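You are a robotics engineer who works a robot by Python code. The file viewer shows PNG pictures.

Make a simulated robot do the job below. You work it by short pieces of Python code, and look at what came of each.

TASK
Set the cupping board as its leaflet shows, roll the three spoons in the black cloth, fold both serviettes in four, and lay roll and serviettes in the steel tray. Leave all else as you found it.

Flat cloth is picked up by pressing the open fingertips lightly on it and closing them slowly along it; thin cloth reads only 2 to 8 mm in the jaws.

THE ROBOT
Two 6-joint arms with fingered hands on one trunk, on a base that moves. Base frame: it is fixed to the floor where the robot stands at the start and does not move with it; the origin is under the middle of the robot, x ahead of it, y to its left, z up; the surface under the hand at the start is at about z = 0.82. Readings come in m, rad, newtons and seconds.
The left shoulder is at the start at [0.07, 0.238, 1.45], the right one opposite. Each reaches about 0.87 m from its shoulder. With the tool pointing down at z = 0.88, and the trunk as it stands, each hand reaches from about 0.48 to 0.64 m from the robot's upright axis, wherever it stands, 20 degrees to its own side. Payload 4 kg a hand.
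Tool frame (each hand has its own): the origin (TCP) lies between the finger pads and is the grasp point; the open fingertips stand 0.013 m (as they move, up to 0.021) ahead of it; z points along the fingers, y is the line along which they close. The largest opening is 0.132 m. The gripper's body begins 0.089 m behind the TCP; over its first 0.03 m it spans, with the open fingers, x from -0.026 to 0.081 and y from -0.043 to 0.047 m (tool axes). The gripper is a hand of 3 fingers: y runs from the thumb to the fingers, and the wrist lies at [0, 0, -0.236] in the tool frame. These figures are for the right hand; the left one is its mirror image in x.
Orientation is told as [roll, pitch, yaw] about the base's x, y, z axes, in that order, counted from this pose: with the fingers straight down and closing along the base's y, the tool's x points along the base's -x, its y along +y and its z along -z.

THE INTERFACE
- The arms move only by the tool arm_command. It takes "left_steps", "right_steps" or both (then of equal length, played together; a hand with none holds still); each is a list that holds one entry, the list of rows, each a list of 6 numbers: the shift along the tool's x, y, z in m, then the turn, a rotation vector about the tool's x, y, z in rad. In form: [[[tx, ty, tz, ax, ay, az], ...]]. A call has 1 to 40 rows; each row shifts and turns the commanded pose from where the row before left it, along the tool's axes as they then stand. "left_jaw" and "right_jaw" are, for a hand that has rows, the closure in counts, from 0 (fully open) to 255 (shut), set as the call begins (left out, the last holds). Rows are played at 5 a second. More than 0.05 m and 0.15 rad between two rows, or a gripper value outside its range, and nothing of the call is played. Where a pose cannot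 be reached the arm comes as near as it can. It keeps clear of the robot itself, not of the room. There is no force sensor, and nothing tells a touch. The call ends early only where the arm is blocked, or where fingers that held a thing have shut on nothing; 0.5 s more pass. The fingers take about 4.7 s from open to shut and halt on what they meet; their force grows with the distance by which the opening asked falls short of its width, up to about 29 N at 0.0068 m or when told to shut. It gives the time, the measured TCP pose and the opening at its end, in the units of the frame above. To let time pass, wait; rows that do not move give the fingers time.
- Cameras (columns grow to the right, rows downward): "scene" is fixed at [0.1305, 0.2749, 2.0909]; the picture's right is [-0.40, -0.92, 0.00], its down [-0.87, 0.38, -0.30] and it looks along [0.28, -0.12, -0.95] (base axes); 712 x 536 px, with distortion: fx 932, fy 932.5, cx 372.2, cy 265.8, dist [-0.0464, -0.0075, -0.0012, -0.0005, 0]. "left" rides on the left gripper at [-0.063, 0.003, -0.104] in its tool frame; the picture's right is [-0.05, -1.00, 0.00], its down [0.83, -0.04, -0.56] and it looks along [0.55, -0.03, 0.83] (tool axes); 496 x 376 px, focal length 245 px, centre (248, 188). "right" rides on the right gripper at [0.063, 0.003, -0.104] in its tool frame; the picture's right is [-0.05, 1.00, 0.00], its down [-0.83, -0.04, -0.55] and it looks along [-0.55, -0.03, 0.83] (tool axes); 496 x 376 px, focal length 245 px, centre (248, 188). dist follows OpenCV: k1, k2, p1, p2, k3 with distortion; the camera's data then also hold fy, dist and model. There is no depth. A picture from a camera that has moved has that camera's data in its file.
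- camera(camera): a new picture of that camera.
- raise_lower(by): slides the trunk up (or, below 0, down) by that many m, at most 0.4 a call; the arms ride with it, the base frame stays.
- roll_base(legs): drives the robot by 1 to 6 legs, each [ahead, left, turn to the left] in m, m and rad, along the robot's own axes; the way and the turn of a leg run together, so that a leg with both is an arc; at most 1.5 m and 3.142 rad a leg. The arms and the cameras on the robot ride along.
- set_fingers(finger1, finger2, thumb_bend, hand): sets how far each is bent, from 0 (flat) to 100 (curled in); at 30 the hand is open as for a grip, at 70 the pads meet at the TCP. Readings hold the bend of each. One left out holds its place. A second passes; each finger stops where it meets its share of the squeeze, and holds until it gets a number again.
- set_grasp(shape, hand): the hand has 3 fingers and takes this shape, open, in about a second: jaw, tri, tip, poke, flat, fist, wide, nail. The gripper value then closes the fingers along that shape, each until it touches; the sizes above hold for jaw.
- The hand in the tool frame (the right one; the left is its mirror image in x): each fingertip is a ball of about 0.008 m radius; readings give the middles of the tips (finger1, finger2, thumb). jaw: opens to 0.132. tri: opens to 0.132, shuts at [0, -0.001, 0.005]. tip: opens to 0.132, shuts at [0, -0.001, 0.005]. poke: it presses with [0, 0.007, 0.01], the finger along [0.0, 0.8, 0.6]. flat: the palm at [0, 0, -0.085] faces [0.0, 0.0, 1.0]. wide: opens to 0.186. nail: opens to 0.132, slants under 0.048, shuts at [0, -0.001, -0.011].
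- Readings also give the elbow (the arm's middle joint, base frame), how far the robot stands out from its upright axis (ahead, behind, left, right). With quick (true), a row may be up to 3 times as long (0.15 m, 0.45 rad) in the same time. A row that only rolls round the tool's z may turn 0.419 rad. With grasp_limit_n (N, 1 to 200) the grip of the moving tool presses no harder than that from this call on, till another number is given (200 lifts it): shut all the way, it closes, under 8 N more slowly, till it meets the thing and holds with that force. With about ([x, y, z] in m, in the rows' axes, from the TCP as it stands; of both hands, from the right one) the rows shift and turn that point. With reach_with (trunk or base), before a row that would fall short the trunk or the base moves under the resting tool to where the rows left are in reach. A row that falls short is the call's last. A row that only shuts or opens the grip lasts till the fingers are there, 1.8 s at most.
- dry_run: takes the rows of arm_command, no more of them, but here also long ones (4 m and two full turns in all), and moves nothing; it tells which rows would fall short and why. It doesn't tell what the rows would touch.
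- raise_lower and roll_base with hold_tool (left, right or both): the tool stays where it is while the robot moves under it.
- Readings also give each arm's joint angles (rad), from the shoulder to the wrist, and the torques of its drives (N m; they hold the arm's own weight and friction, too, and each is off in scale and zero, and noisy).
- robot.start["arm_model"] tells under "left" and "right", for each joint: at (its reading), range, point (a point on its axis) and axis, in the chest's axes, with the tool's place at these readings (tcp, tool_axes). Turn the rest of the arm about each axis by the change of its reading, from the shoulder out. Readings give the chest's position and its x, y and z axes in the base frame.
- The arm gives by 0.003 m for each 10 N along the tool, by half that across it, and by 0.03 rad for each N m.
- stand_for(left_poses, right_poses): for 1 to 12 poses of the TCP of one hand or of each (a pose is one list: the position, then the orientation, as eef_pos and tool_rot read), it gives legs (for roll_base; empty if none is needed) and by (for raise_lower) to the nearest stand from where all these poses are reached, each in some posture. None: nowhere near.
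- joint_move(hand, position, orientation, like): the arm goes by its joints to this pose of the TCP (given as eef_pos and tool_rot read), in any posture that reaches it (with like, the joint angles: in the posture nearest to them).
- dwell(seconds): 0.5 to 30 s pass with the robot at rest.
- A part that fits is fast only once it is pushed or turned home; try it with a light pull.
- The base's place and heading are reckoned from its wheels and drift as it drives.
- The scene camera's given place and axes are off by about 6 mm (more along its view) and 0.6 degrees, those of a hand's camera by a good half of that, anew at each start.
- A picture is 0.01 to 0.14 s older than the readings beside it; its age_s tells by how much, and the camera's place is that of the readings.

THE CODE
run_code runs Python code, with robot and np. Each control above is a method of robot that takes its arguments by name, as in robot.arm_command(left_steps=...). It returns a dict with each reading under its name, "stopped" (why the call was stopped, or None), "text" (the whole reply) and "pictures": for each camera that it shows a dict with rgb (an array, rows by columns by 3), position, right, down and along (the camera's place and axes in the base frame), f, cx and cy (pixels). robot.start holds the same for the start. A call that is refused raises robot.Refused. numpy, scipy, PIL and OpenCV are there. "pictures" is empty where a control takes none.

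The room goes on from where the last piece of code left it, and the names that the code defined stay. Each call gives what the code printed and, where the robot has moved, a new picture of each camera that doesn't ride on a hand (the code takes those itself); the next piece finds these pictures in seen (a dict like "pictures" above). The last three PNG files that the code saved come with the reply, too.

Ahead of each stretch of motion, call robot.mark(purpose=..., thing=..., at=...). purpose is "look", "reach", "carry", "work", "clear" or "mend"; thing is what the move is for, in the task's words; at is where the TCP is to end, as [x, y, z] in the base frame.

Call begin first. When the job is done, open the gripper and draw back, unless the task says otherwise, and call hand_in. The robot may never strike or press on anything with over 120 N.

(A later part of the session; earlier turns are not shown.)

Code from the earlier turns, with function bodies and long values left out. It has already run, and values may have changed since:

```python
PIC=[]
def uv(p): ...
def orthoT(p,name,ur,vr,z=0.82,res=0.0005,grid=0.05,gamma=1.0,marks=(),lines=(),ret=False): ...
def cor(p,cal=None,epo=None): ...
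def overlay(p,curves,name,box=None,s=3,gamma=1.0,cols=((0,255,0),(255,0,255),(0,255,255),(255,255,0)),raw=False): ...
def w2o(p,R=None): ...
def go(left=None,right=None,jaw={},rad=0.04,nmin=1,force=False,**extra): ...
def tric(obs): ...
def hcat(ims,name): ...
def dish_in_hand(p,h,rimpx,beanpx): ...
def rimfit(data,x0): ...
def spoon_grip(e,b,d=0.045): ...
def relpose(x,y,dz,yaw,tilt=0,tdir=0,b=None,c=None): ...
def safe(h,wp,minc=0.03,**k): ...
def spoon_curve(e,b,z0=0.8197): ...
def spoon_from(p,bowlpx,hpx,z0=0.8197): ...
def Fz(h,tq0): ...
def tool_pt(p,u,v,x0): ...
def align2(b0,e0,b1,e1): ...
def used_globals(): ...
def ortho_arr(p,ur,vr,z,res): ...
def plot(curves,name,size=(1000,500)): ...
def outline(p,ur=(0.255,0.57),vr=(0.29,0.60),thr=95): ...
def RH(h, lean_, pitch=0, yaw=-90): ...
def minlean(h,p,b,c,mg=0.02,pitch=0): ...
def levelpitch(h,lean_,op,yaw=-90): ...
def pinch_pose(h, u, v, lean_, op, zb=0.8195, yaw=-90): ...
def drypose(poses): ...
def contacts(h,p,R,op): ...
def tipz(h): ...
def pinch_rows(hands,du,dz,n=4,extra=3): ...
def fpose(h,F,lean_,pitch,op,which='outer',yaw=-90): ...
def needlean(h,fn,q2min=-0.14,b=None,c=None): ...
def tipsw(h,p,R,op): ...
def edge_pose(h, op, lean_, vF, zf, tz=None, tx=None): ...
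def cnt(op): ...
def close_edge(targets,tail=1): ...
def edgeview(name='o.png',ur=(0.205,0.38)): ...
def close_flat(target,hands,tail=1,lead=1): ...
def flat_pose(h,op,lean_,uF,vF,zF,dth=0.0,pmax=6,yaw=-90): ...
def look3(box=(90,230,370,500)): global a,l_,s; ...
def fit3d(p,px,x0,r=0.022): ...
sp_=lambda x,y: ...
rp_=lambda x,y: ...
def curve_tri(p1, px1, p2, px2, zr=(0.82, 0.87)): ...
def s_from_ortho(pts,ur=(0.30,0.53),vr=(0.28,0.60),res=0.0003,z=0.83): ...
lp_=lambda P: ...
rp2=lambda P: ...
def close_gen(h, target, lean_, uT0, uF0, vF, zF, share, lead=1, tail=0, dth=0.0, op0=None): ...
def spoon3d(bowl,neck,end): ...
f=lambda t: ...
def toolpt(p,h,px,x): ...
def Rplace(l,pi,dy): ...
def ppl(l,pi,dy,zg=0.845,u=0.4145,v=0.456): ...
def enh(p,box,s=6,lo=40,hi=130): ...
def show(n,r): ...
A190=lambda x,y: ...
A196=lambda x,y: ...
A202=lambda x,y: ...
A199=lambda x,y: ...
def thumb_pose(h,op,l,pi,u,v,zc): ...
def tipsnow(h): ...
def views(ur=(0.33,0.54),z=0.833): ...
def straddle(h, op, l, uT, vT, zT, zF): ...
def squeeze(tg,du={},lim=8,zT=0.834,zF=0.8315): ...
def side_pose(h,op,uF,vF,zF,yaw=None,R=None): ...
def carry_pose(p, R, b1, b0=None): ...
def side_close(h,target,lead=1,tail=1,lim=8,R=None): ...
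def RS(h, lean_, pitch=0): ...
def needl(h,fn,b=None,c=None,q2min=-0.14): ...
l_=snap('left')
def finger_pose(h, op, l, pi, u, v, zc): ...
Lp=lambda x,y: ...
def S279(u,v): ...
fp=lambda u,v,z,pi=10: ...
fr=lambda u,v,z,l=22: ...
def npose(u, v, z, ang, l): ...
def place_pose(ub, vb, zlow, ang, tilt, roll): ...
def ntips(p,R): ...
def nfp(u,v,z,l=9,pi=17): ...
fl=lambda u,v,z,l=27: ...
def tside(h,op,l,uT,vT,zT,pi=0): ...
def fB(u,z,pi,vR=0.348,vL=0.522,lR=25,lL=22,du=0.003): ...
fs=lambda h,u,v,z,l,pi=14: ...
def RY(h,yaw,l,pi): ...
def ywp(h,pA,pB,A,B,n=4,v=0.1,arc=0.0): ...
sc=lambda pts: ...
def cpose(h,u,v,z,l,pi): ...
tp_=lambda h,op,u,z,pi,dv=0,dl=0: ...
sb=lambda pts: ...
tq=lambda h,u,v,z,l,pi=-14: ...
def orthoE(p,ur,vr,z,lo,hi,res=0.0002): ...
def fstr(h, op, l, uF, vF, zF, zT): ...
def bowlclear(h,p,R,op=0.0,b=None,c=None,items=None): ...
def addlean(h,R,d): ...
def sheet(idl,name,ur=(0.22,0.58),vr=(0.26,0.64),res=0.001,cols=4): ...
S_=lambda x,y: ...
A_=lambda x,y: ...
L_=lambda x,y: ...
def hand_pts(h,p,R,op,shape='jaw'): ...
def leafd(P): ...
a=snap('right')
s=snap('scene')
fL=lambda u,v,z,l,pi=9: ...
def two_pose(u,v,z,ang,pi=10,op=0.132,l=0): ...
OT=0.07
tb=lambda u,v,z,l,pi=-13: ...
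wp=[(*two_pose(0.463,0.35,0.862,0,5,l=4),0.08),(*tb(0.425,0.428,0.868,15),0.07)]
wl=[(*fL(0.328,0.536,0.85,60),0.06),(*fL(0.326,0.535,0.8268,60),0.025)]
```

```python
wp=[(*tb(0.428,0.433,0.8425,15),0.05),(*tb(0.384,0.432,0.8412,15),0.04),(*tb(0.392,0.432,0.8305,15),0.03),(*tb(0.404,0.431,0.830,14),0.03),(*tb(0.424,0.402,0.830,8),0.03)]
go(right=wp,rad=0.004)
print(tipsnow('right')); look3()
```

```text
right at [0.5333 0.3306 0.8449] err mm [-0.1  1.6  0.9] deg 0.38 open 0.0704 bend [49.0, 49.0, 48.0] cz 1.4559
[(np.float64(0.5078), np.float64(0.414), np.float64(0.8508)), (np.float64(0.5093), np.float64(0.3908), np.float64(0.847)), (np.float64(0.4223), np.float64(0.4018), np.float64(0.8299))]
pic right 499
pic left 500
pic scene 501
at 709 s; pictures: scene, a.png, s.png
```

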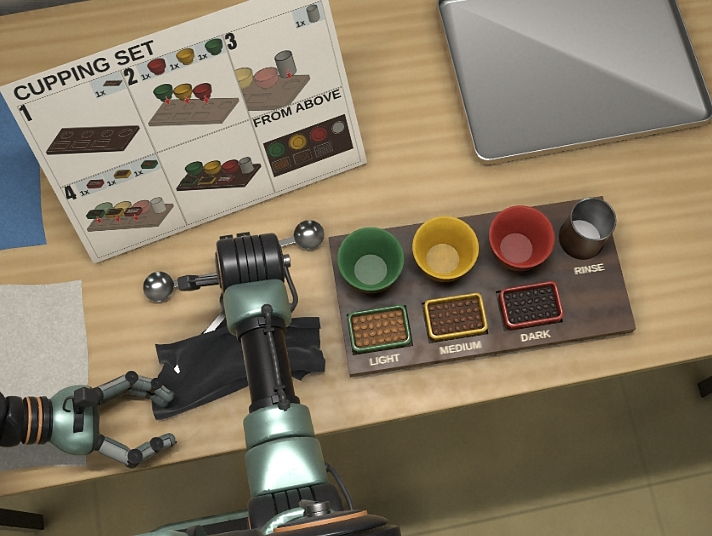

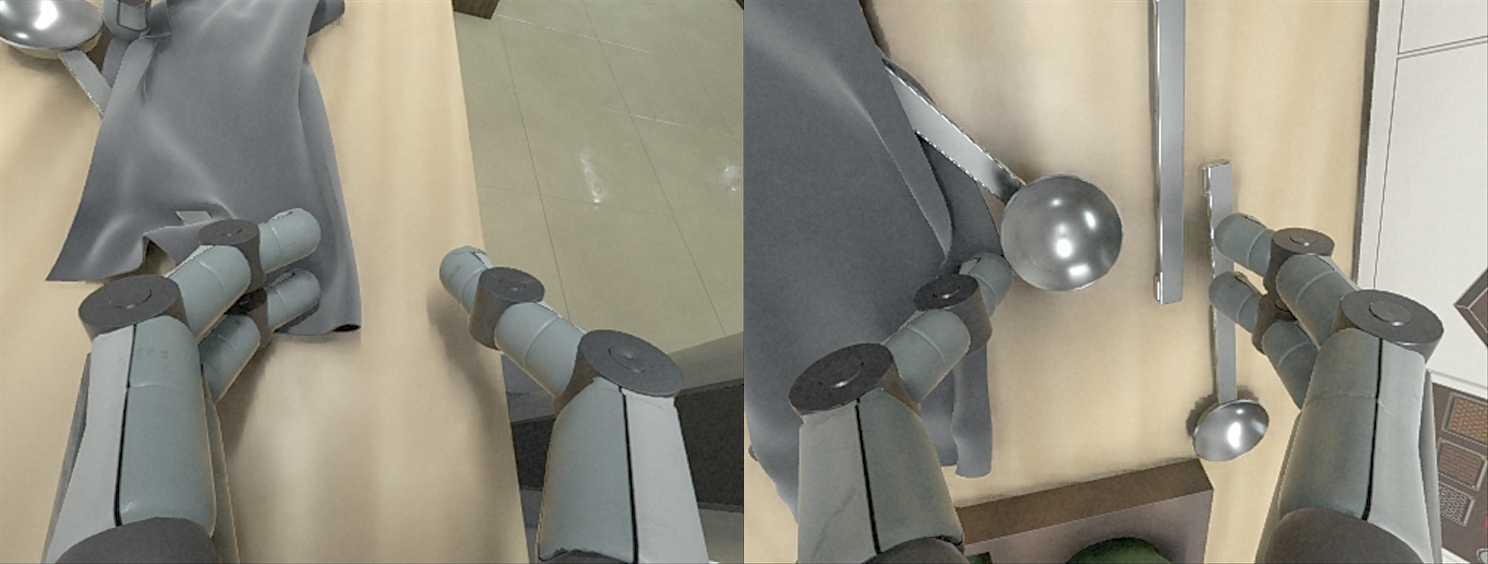

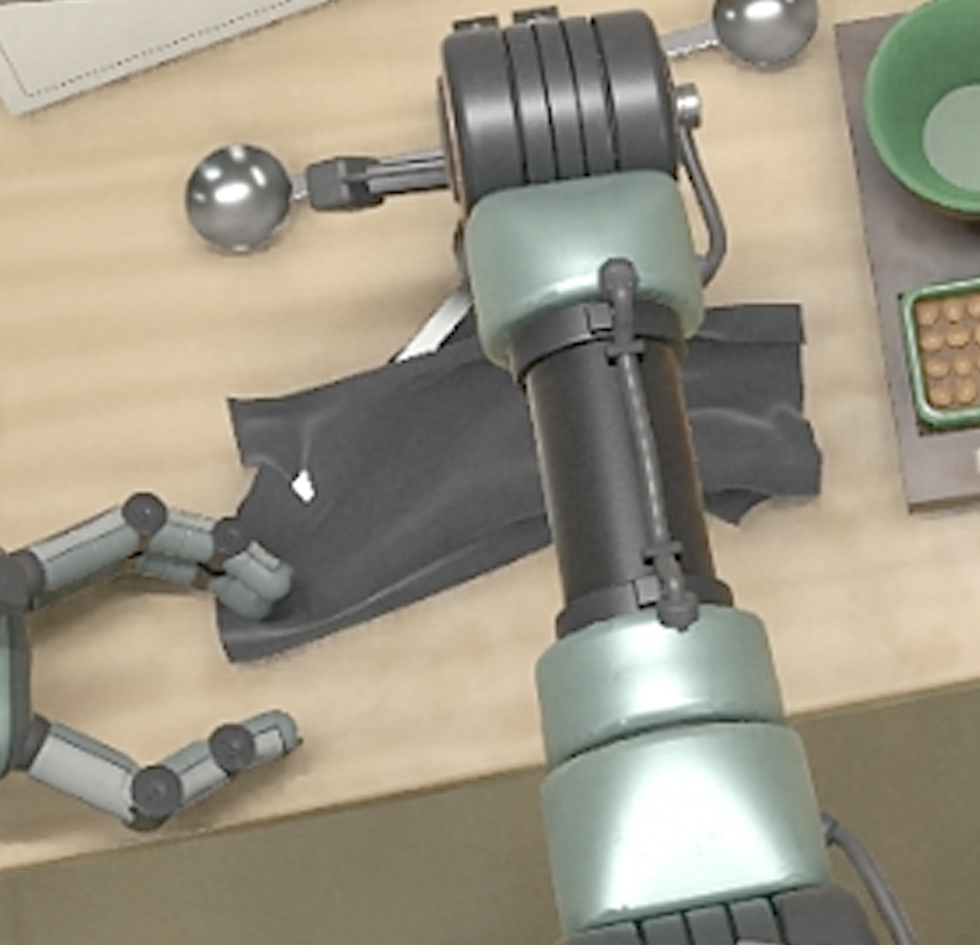

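```python
orthoT(cor(s),'s.png',(0.30,0.44),(0.43,0.58),z=0.830,res=0.00014,grid=0.01,gamma=0.5)
overlay(l_,[],'a.png',box=(20,70,230,230),s=6,gamma=0.5)
show('tip a',tric([(s,*sc([(292,486)])[0]),(l_,176/1.5,212/1.5)]))
show('tip b',tric([(s,*sc([(314,490)])[0]),(l_,207/1.5,211/1.5)]))
orthoT(cor(a),'b.png',(0.36,0.52),(0.35,0.52),z=0.829,res=0.00016,grid=0.01,gamma=0.5)
```

```text
tip a [0.3704 0.511 ] 0.8369 [0.0028 0.0028]
tip b [0.3662 0.5033] 0.8288 [0. 0.]
at 709 s; pictures: s.png, a.png, b.png
```

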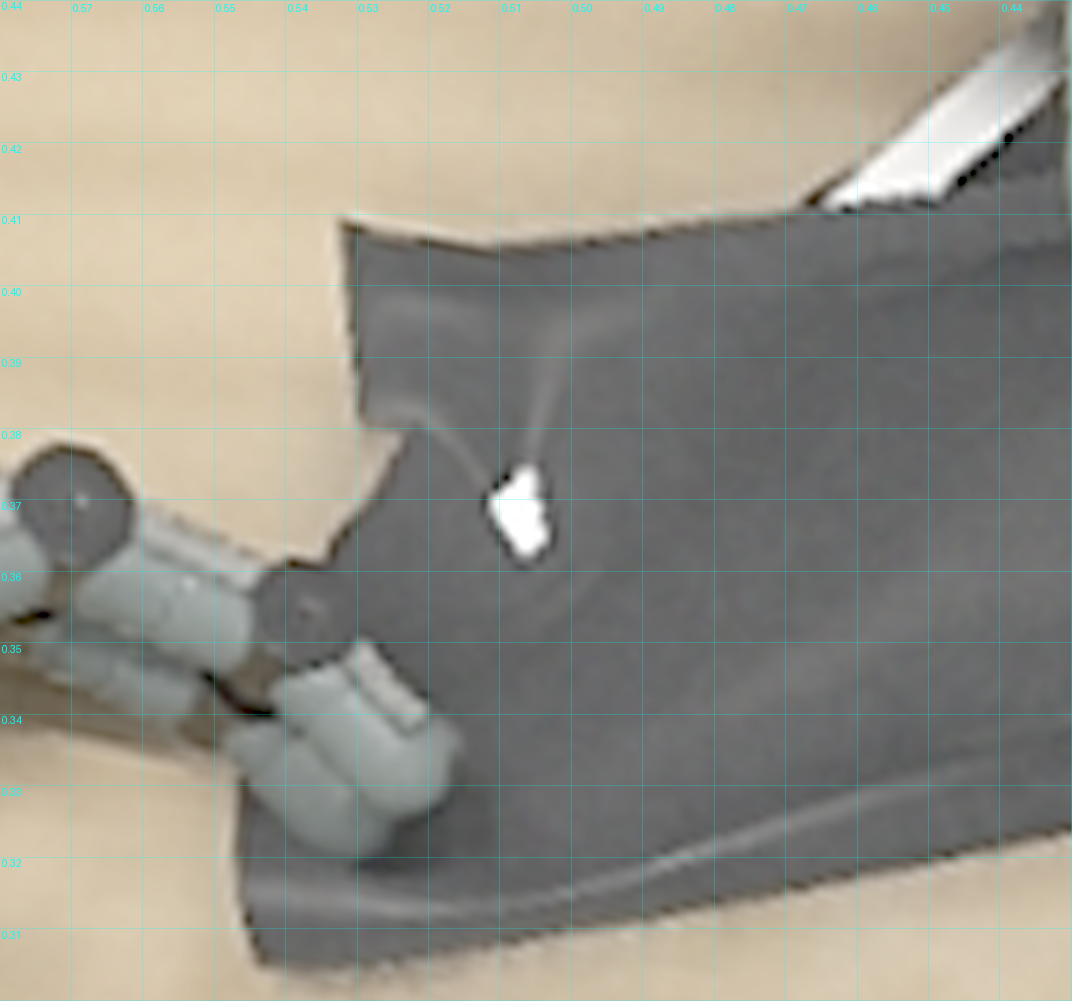

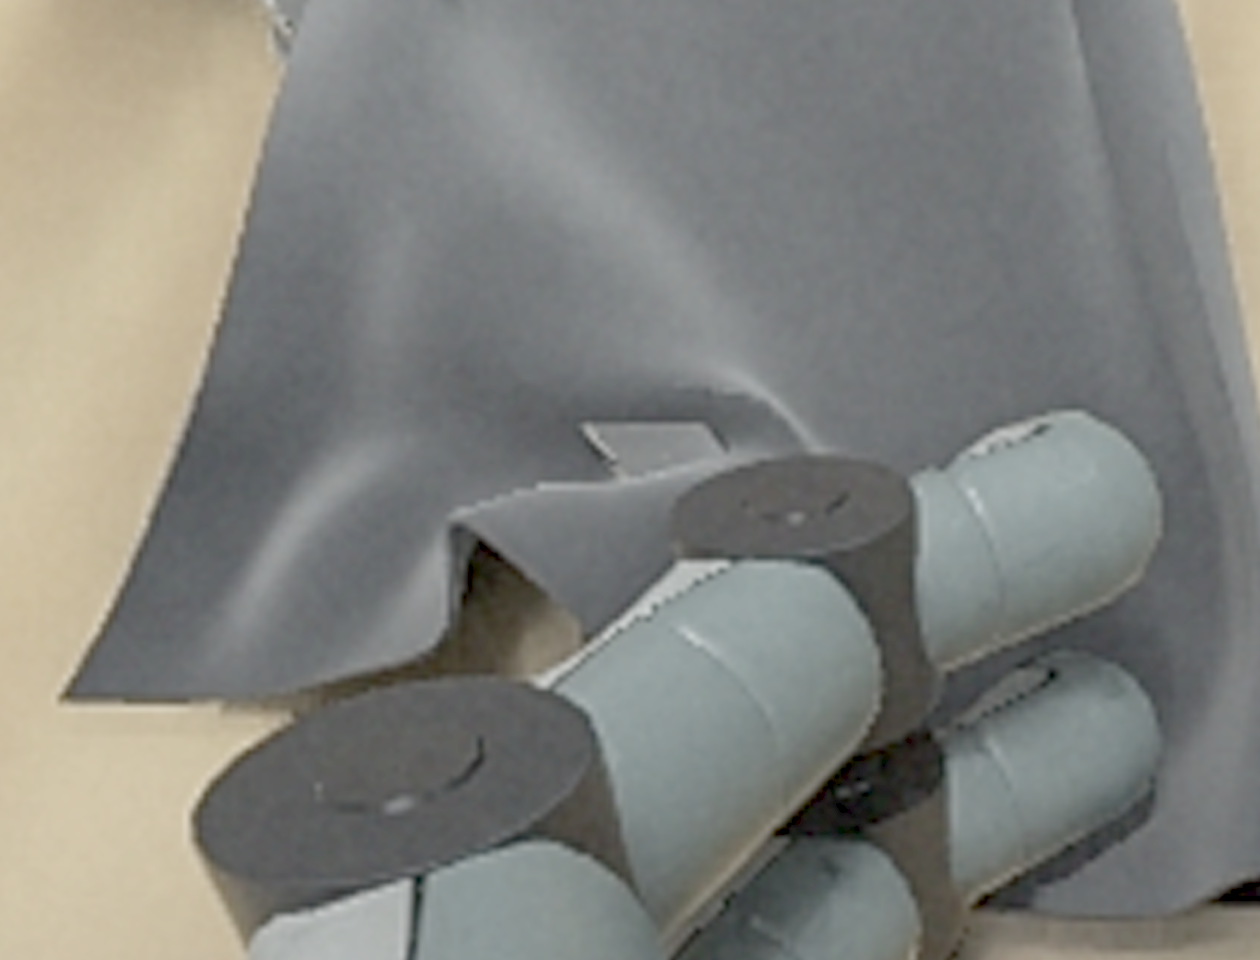

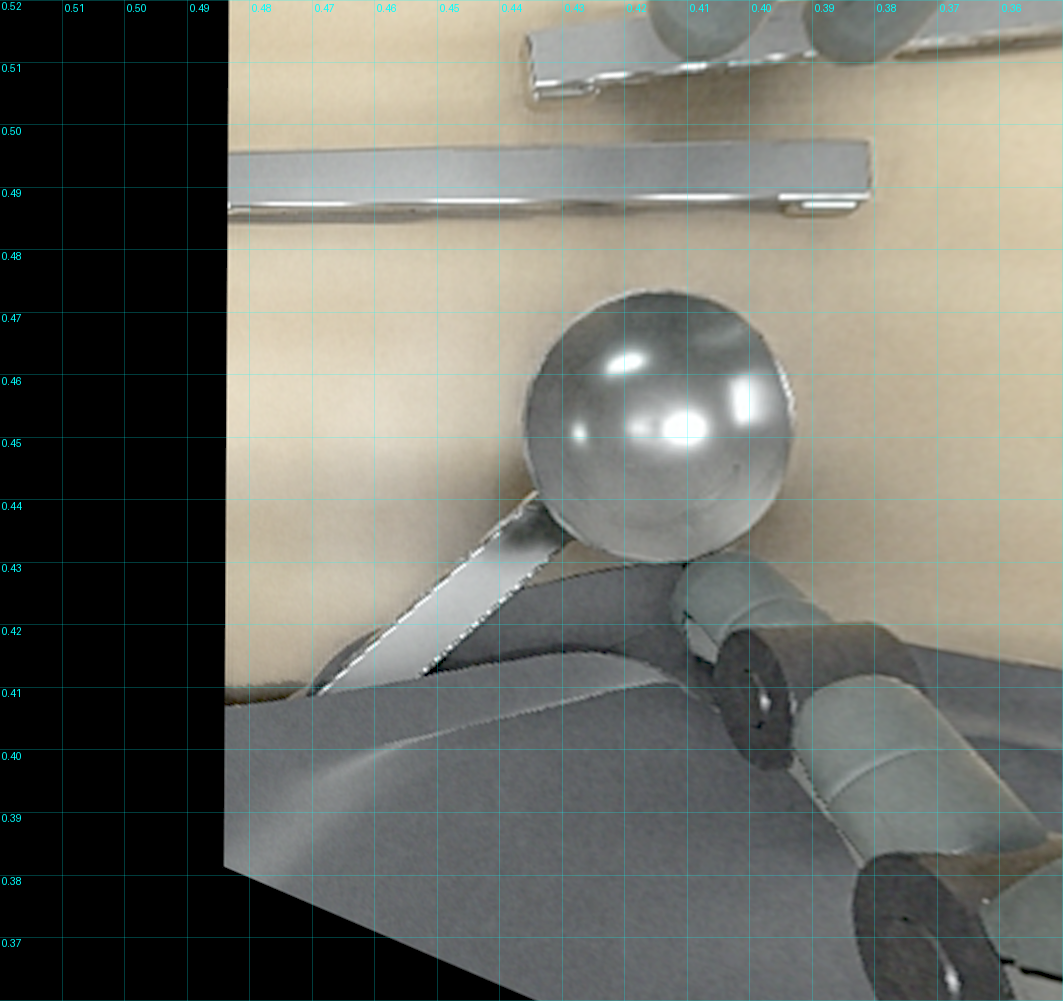

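```python
wp=[(*tb(0.421,0.402,0.846,8),0.04),(*tb(0.459,0.4045,0.848,8),0.06),(*tb(0.4605,0.404,0.8315,8),0.02)]
print([round(leafd(hand_pts('right',*w[:2],0.07))-0.011,3) for w in wp])
robot.mark(purpose='mend',thing='spoon 2 (free its tip from the cloth)',at=[float(x) for x in w2o(wp[-1][0])])
go(right=wp,rad=0.005)
print(tipsnow('right')); look3(); overlay(l_,[],'b.png',box=(0,0,300,260),s=4,gamma=0.5)
```

```text
[np.float64(0.074), np.float64(0.041), np.float64(0.032)]
  right at [0.5702 0.3249 0.8522] err mm [ 0.4 -0.1  6.7] deg 0.83 open 0.0686 bend [49.0, 49.0, 48.0] cz 1.4561
[(np.float64(0.5443), np.float64(0.416), np.float64(0.8523)), (np.float64(0.5458), np.float64(0.3928), np.float64(0.8485)), (np.float64(0.4607), np.float64(0.4029), np.float64(0.8329))]
pic right 502
pic left 503
pic scene 504
at 713 s; pictures: scene, a.png, s.png, b.png
```

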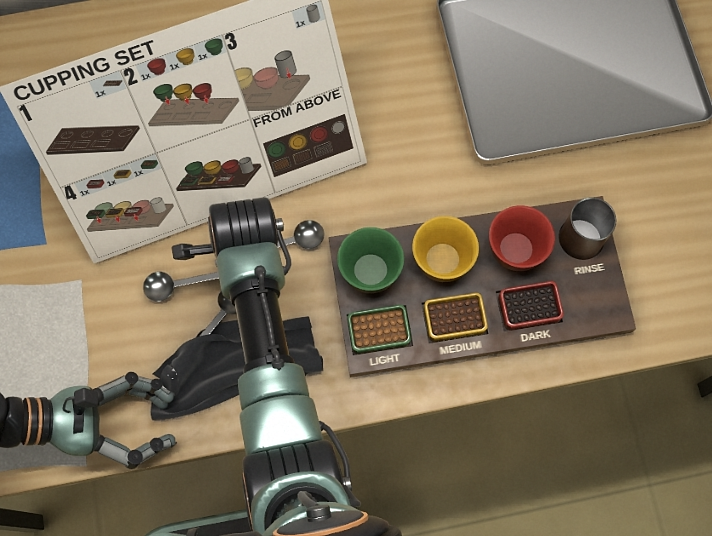

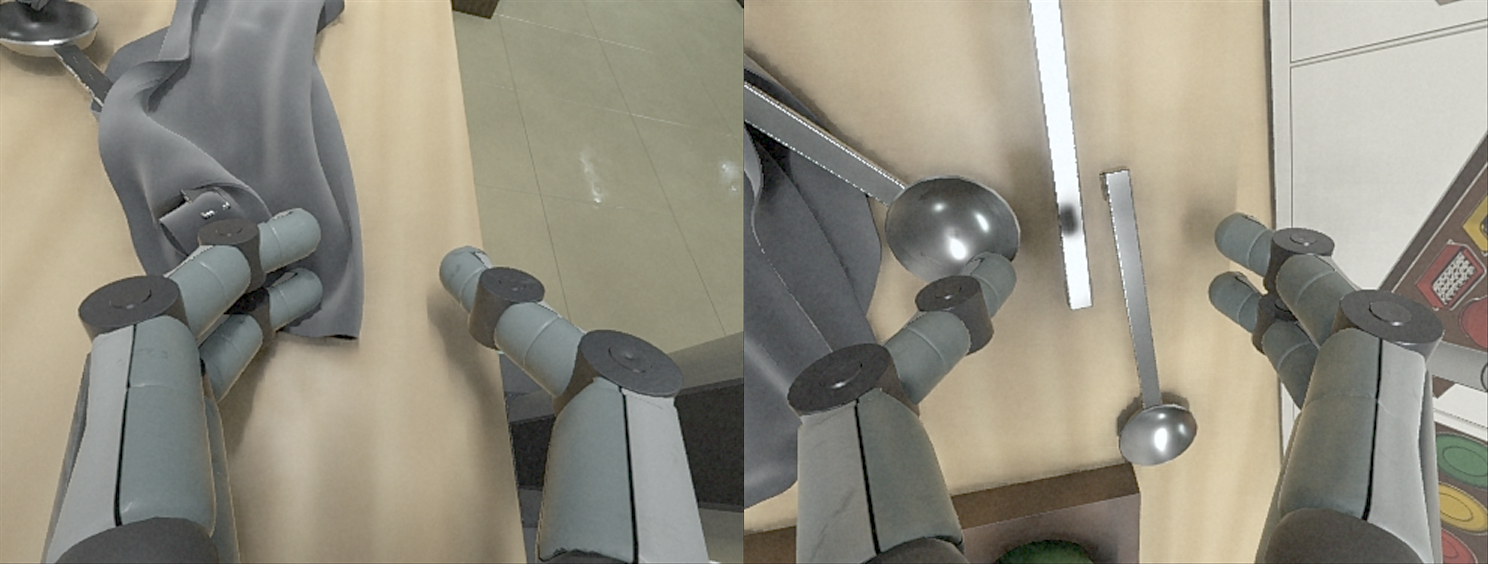

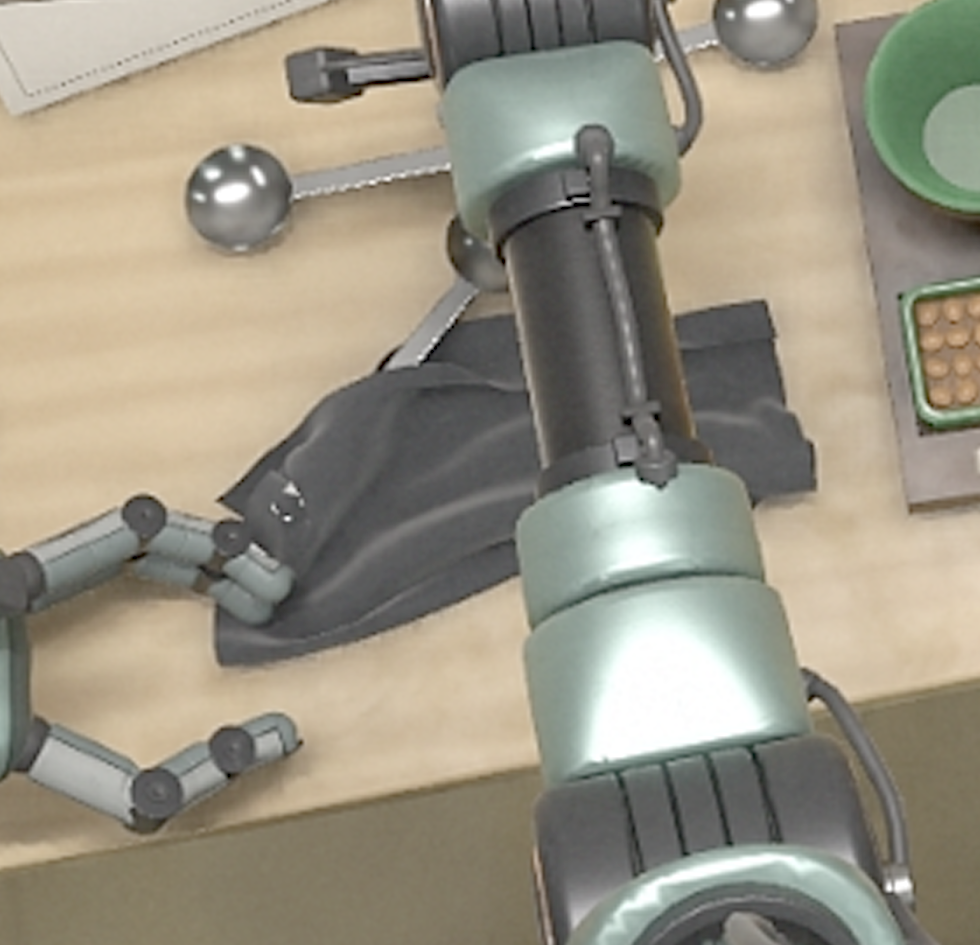

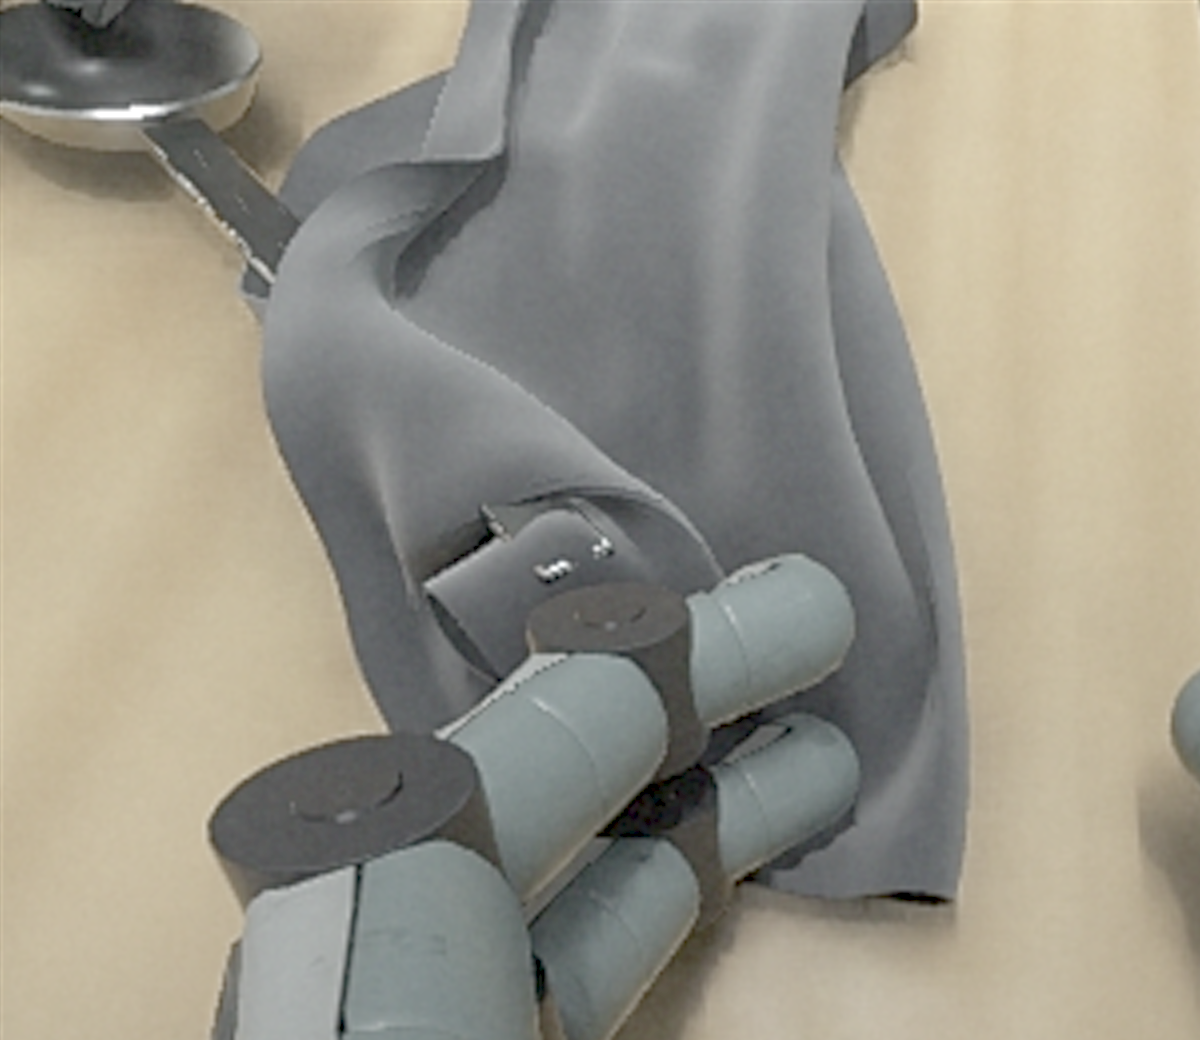

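```python
go(left=[(*fL(0.305,0.560,0.8265,54),0.02)])
print(tipsnow('left')); look3(); overlay(l_,[],'b.png',box=(0,0,300,260),s=4,gamma=0.5)
```

```text
left at [0.3756 0.5111 0.8462] err mm [ 0.8 -1.9  2.8] deg 0.64 open 0.0398 bend [58.0, 58.0, 58.0] cz 1.456
[(np.float64(0.3083), np.float64(0.5461), np.float64(0.8458)), (np.float64(0.3047), np.float64(0.5601), np.float64(0.8266)), (np.float64(0.2505), np.float64(0.5536), np.float64(0.8463))]
pic right 505
pic left 506
pic scene 507
at 720 s; pictures: scene, a.png, s.png, b.png
```

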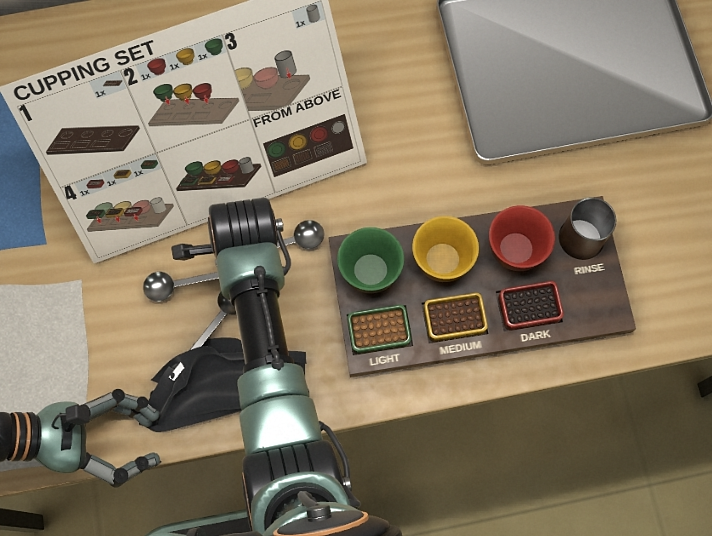

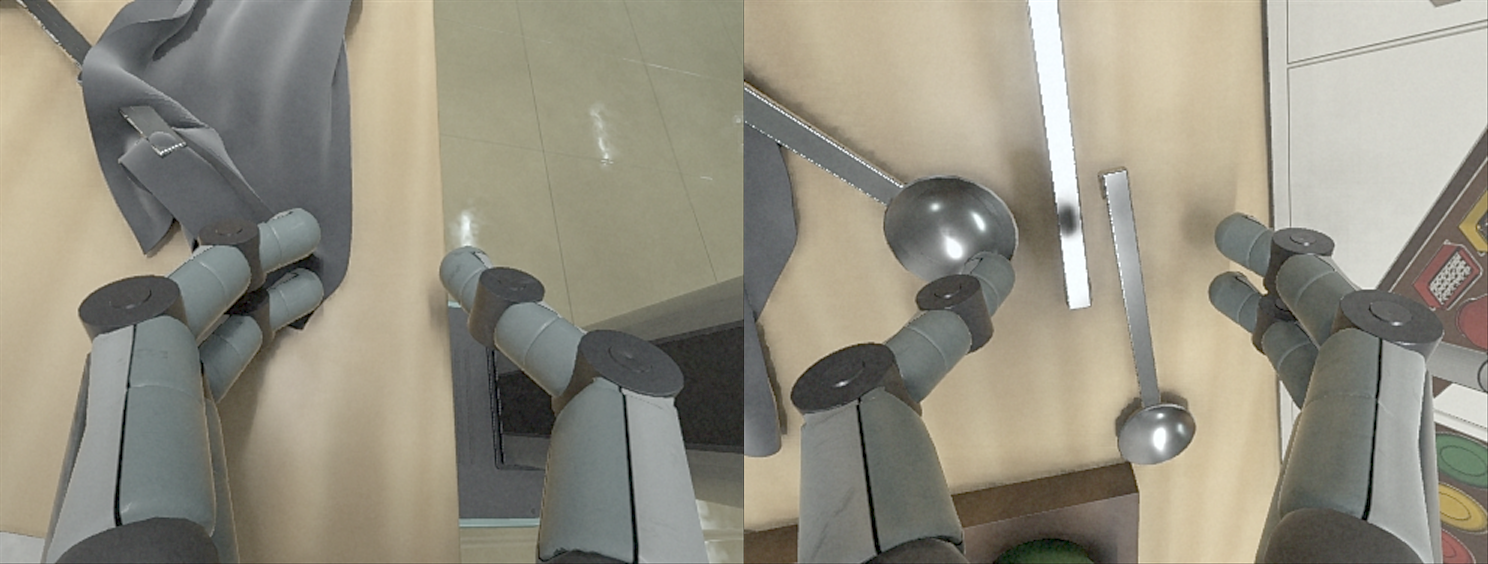

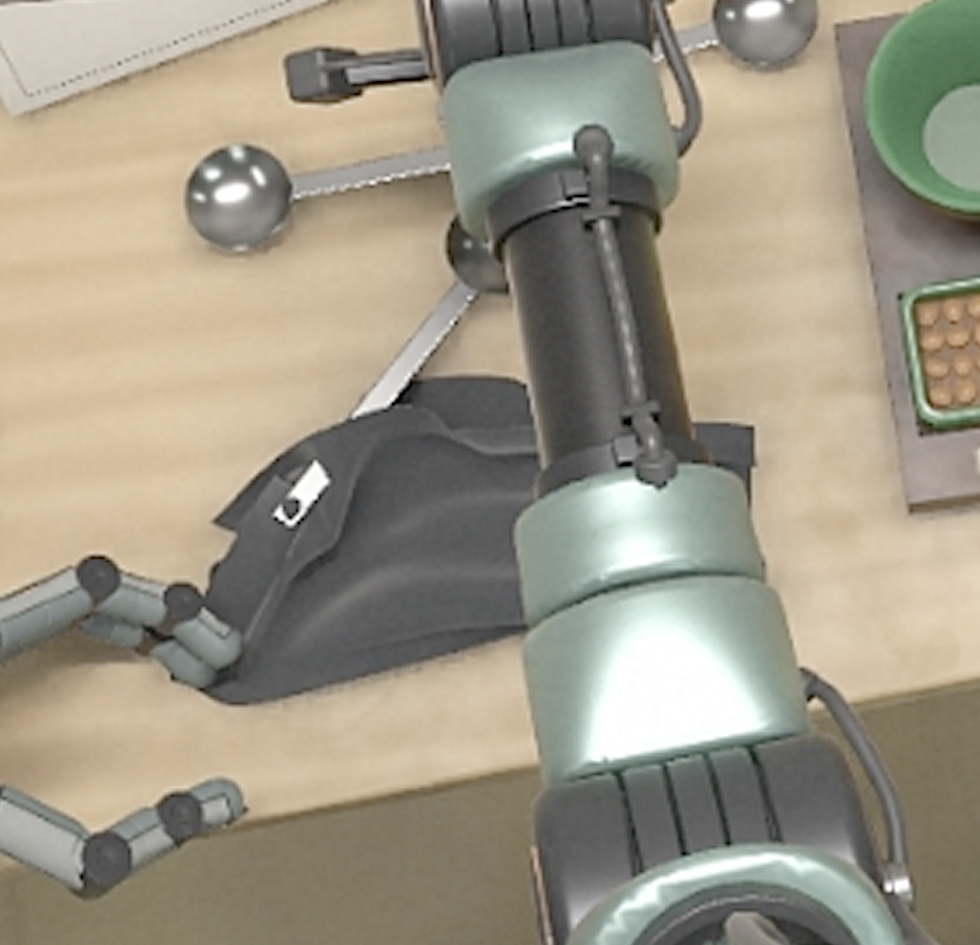

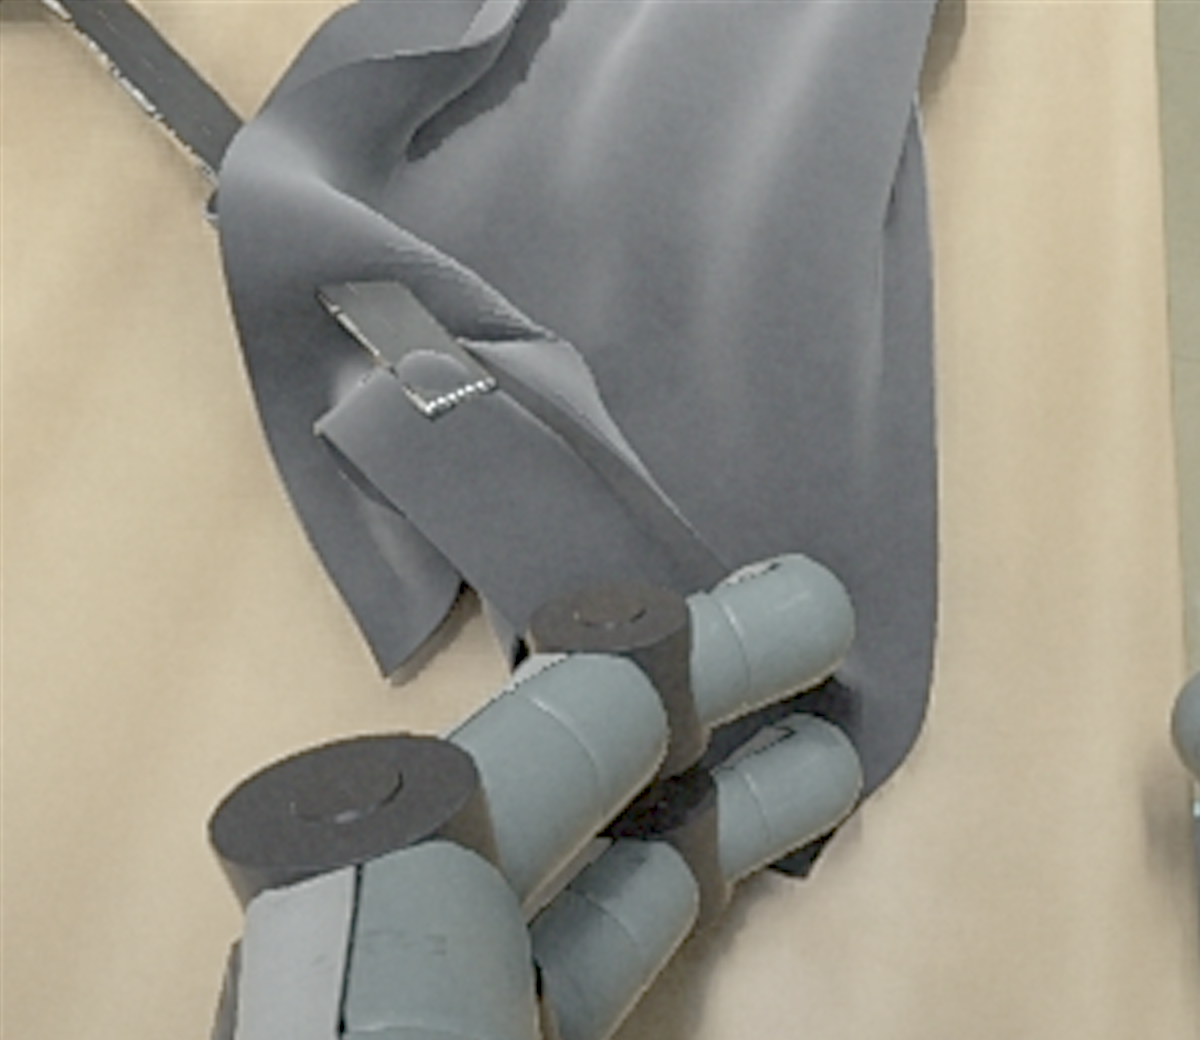

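```python
ims=[overlay(PIC[475],[],None,box=(0,10,60,70),s=8,gamma=0.7),overlay(PIC[464],[],None,box=(0,115,70,185),s=6.86,gamma=0.7),overlay(PIC[490],[],None,box=(440,55,496,111),s=8.57,gamma=0.7)]
hcat(ims,'a.png')
ims=[overlay(PIC[463],[],None,box=(205,85,275,155),s=6.86,gamma=0.7),overlay(PIC[463],[],None,box=(200,260,270,330),s=6.86,gamma=0.7),overlay(PIC[455],[],None,box=(25,40,85,100),s=8,gamma=0.7)]
hcat(ims,'b.png')
overlay(l_,[],'s.png',box=(65,55,155,135),s=12,gamma=0.6)
```

```text
at 720 s; pictures: a.png, b.png, s.png
```

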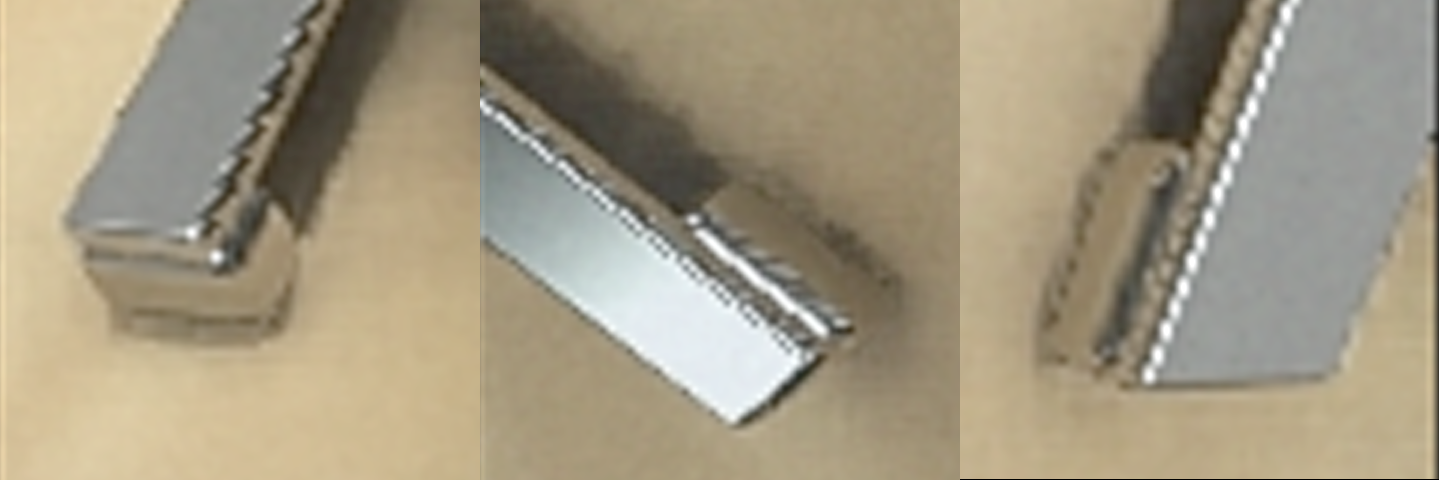

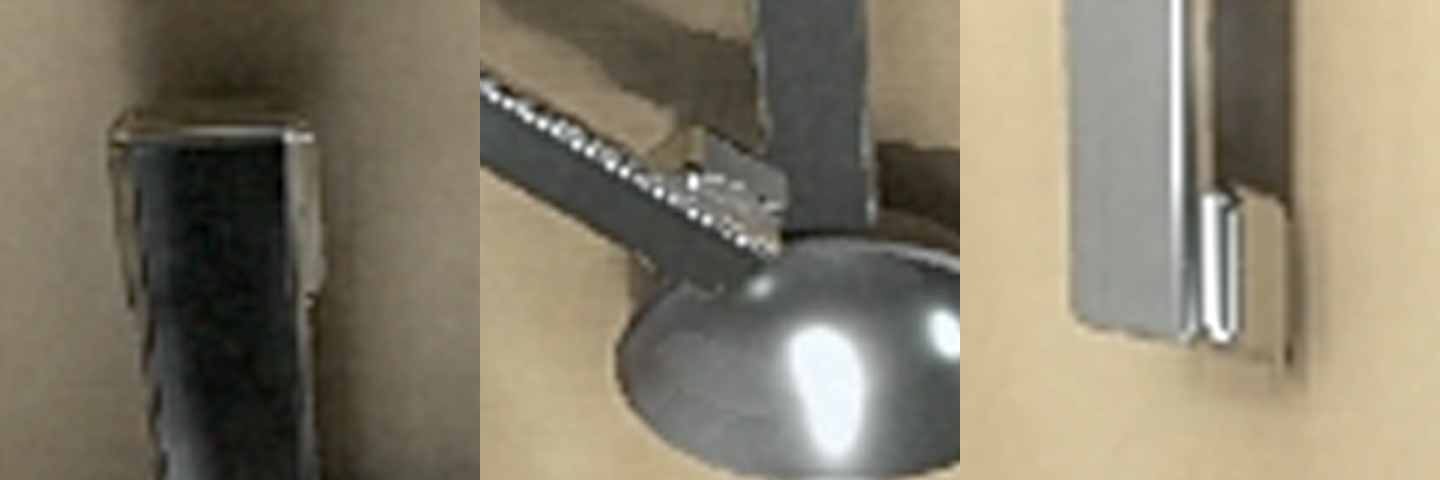

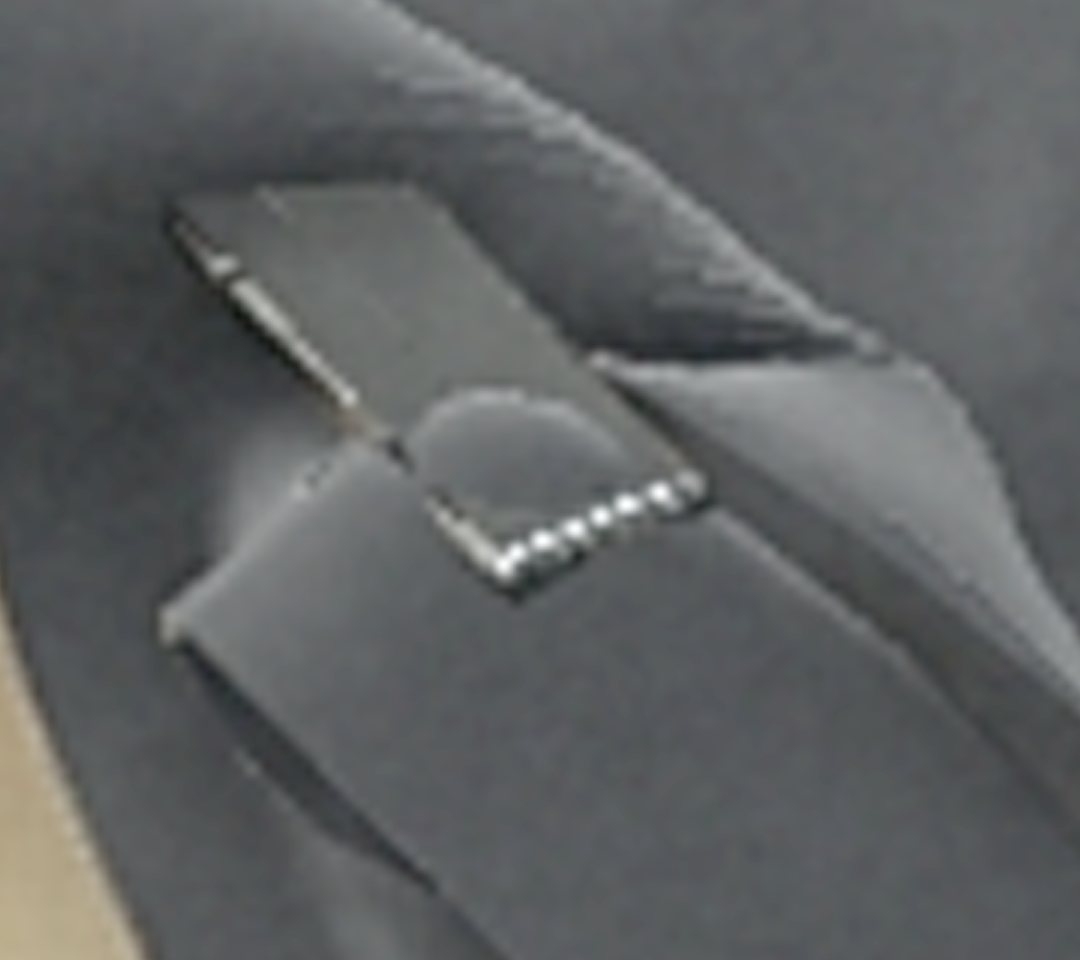

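```python
overlay(s,[],'s.png',box=(135,340,225,435),s=11,gamma=0.5)
Lb=lambda x,y:(l_,x/4,y/4)
Sb=lambda x,y:(s,*sc([(x,y)])[0])
show('tip far',tric([Sb(275,517),Lb(428,412)]))
show('tip near',tric([Sb(292,527),Lb(496,386)]))
show('pierce',tric([Sb(322,472),Lb(362,287)]))
show('A corner',tric([Sb(214,521),Lb(387,682)]))
show('edge vertex',tric([Sb(256,493),Lb(315,431)]))
show('near vertex',tric([Sb(338,540),Lb(568,343)]))
```

```text
tip far [0.3565 0.5176] 0.8432 [0.0013 0.0013]
tip near [0.3507 0.5115] 0.8423 [0.0005 0.0005]
pierce [0.3705 0.4976] 0.841 [0.0007 0.0007]
A corner [0.3642 0.5456] 0.8191 [0.0006 0.0006]
edge vertex [0.3671 0.5237] 0.8448 [0.0017 0.0017]
near vertex [0.345  0.4961] 0.8343 [0.0014 0.0014]
at 720 s; pictures: s.png
```

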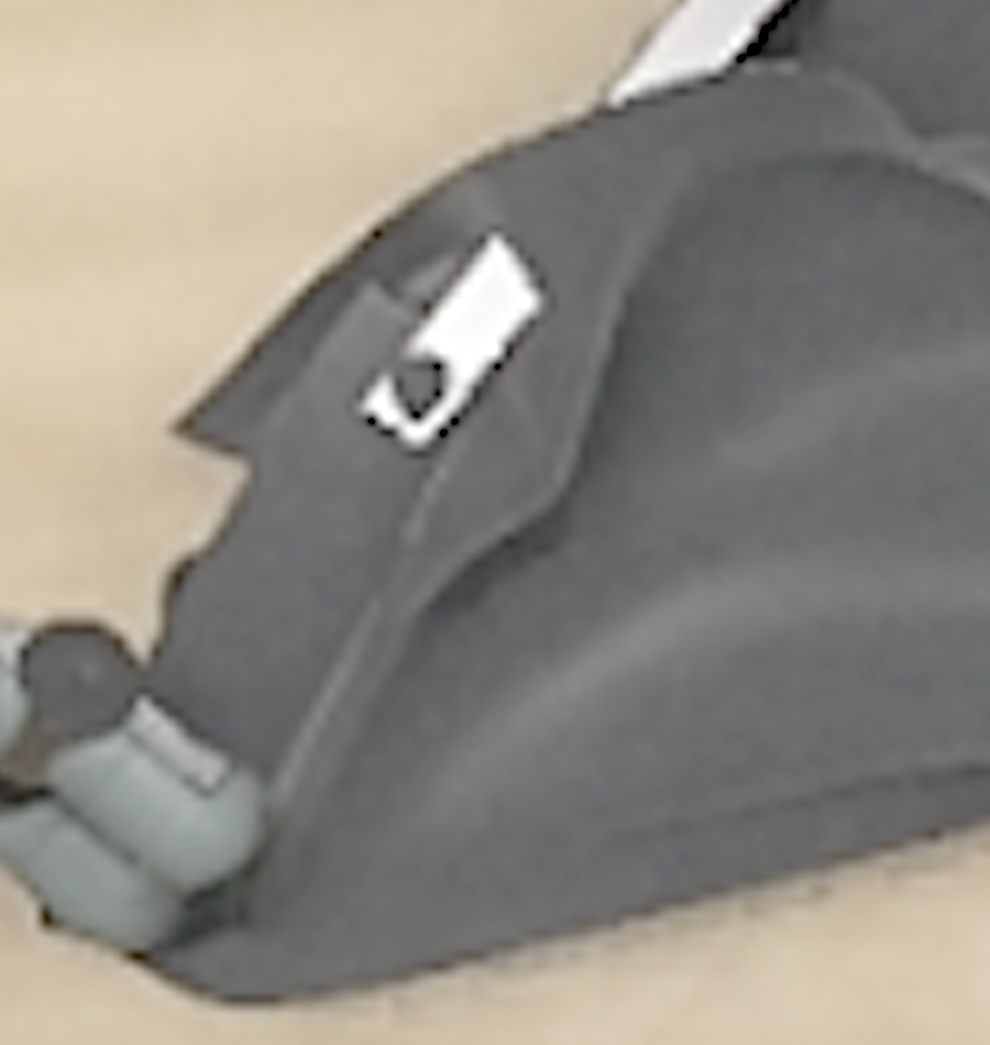

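```python
print(needl('left',lambda l:fstr('left',0.04,l,0.366,0.543,0.8295,0.834)),needl('left',lambda l:fstr('left',0.0,l,0.345,0.543,0.8295,0.838)))
p1=fL(0.306,0.562,0.845,55); p2=fstr('left',0.04,56,0.367,0.546,0.852,0.858); p3=fstr('left',0.04,56,0.367,0.5435,0.8298,0.834)
print([np.round([*uv(t),t[2]],3) for t in tipsw('left',*p3,0.04)], np.sort(hand_pts('left',*p3,0.04)[:,2])[:5])
robot.mark(purpose='mend',thing='black cloth (snagged on spoon 2)',at=[float(x) for x in w2o(p3[0])])
go(left=[(*p1,0.04),(*fstr('left',0.04,56,0.35,0.562,0.855,0.865),0.06),(*p2,0.05)],rad=0.008)
look3(); overlay(l_,[],'b.png',box=(60,40,400,300),s=3.5,gamma=0.5)
```

```text
55.5 55.5
[array([0.365, 0.53 , 0.85 ]), array([0.367, 0.544, 0.83 ]), array([0.309, 0.537, 0.834])] [0.8298 0.8337 0.834  0.8365 0.8381]
  left at [0.4303 0.4884 0.8627] err mm [-0.2 -1.7  0.1] deg 0.14 open 0.0398 bend [58.0, 58.0, 58.0] cz 1.456
pic right 508
pic left 509
pic scene 510
at 722 s; pictures: scene, a.png, s.png, b.png
```

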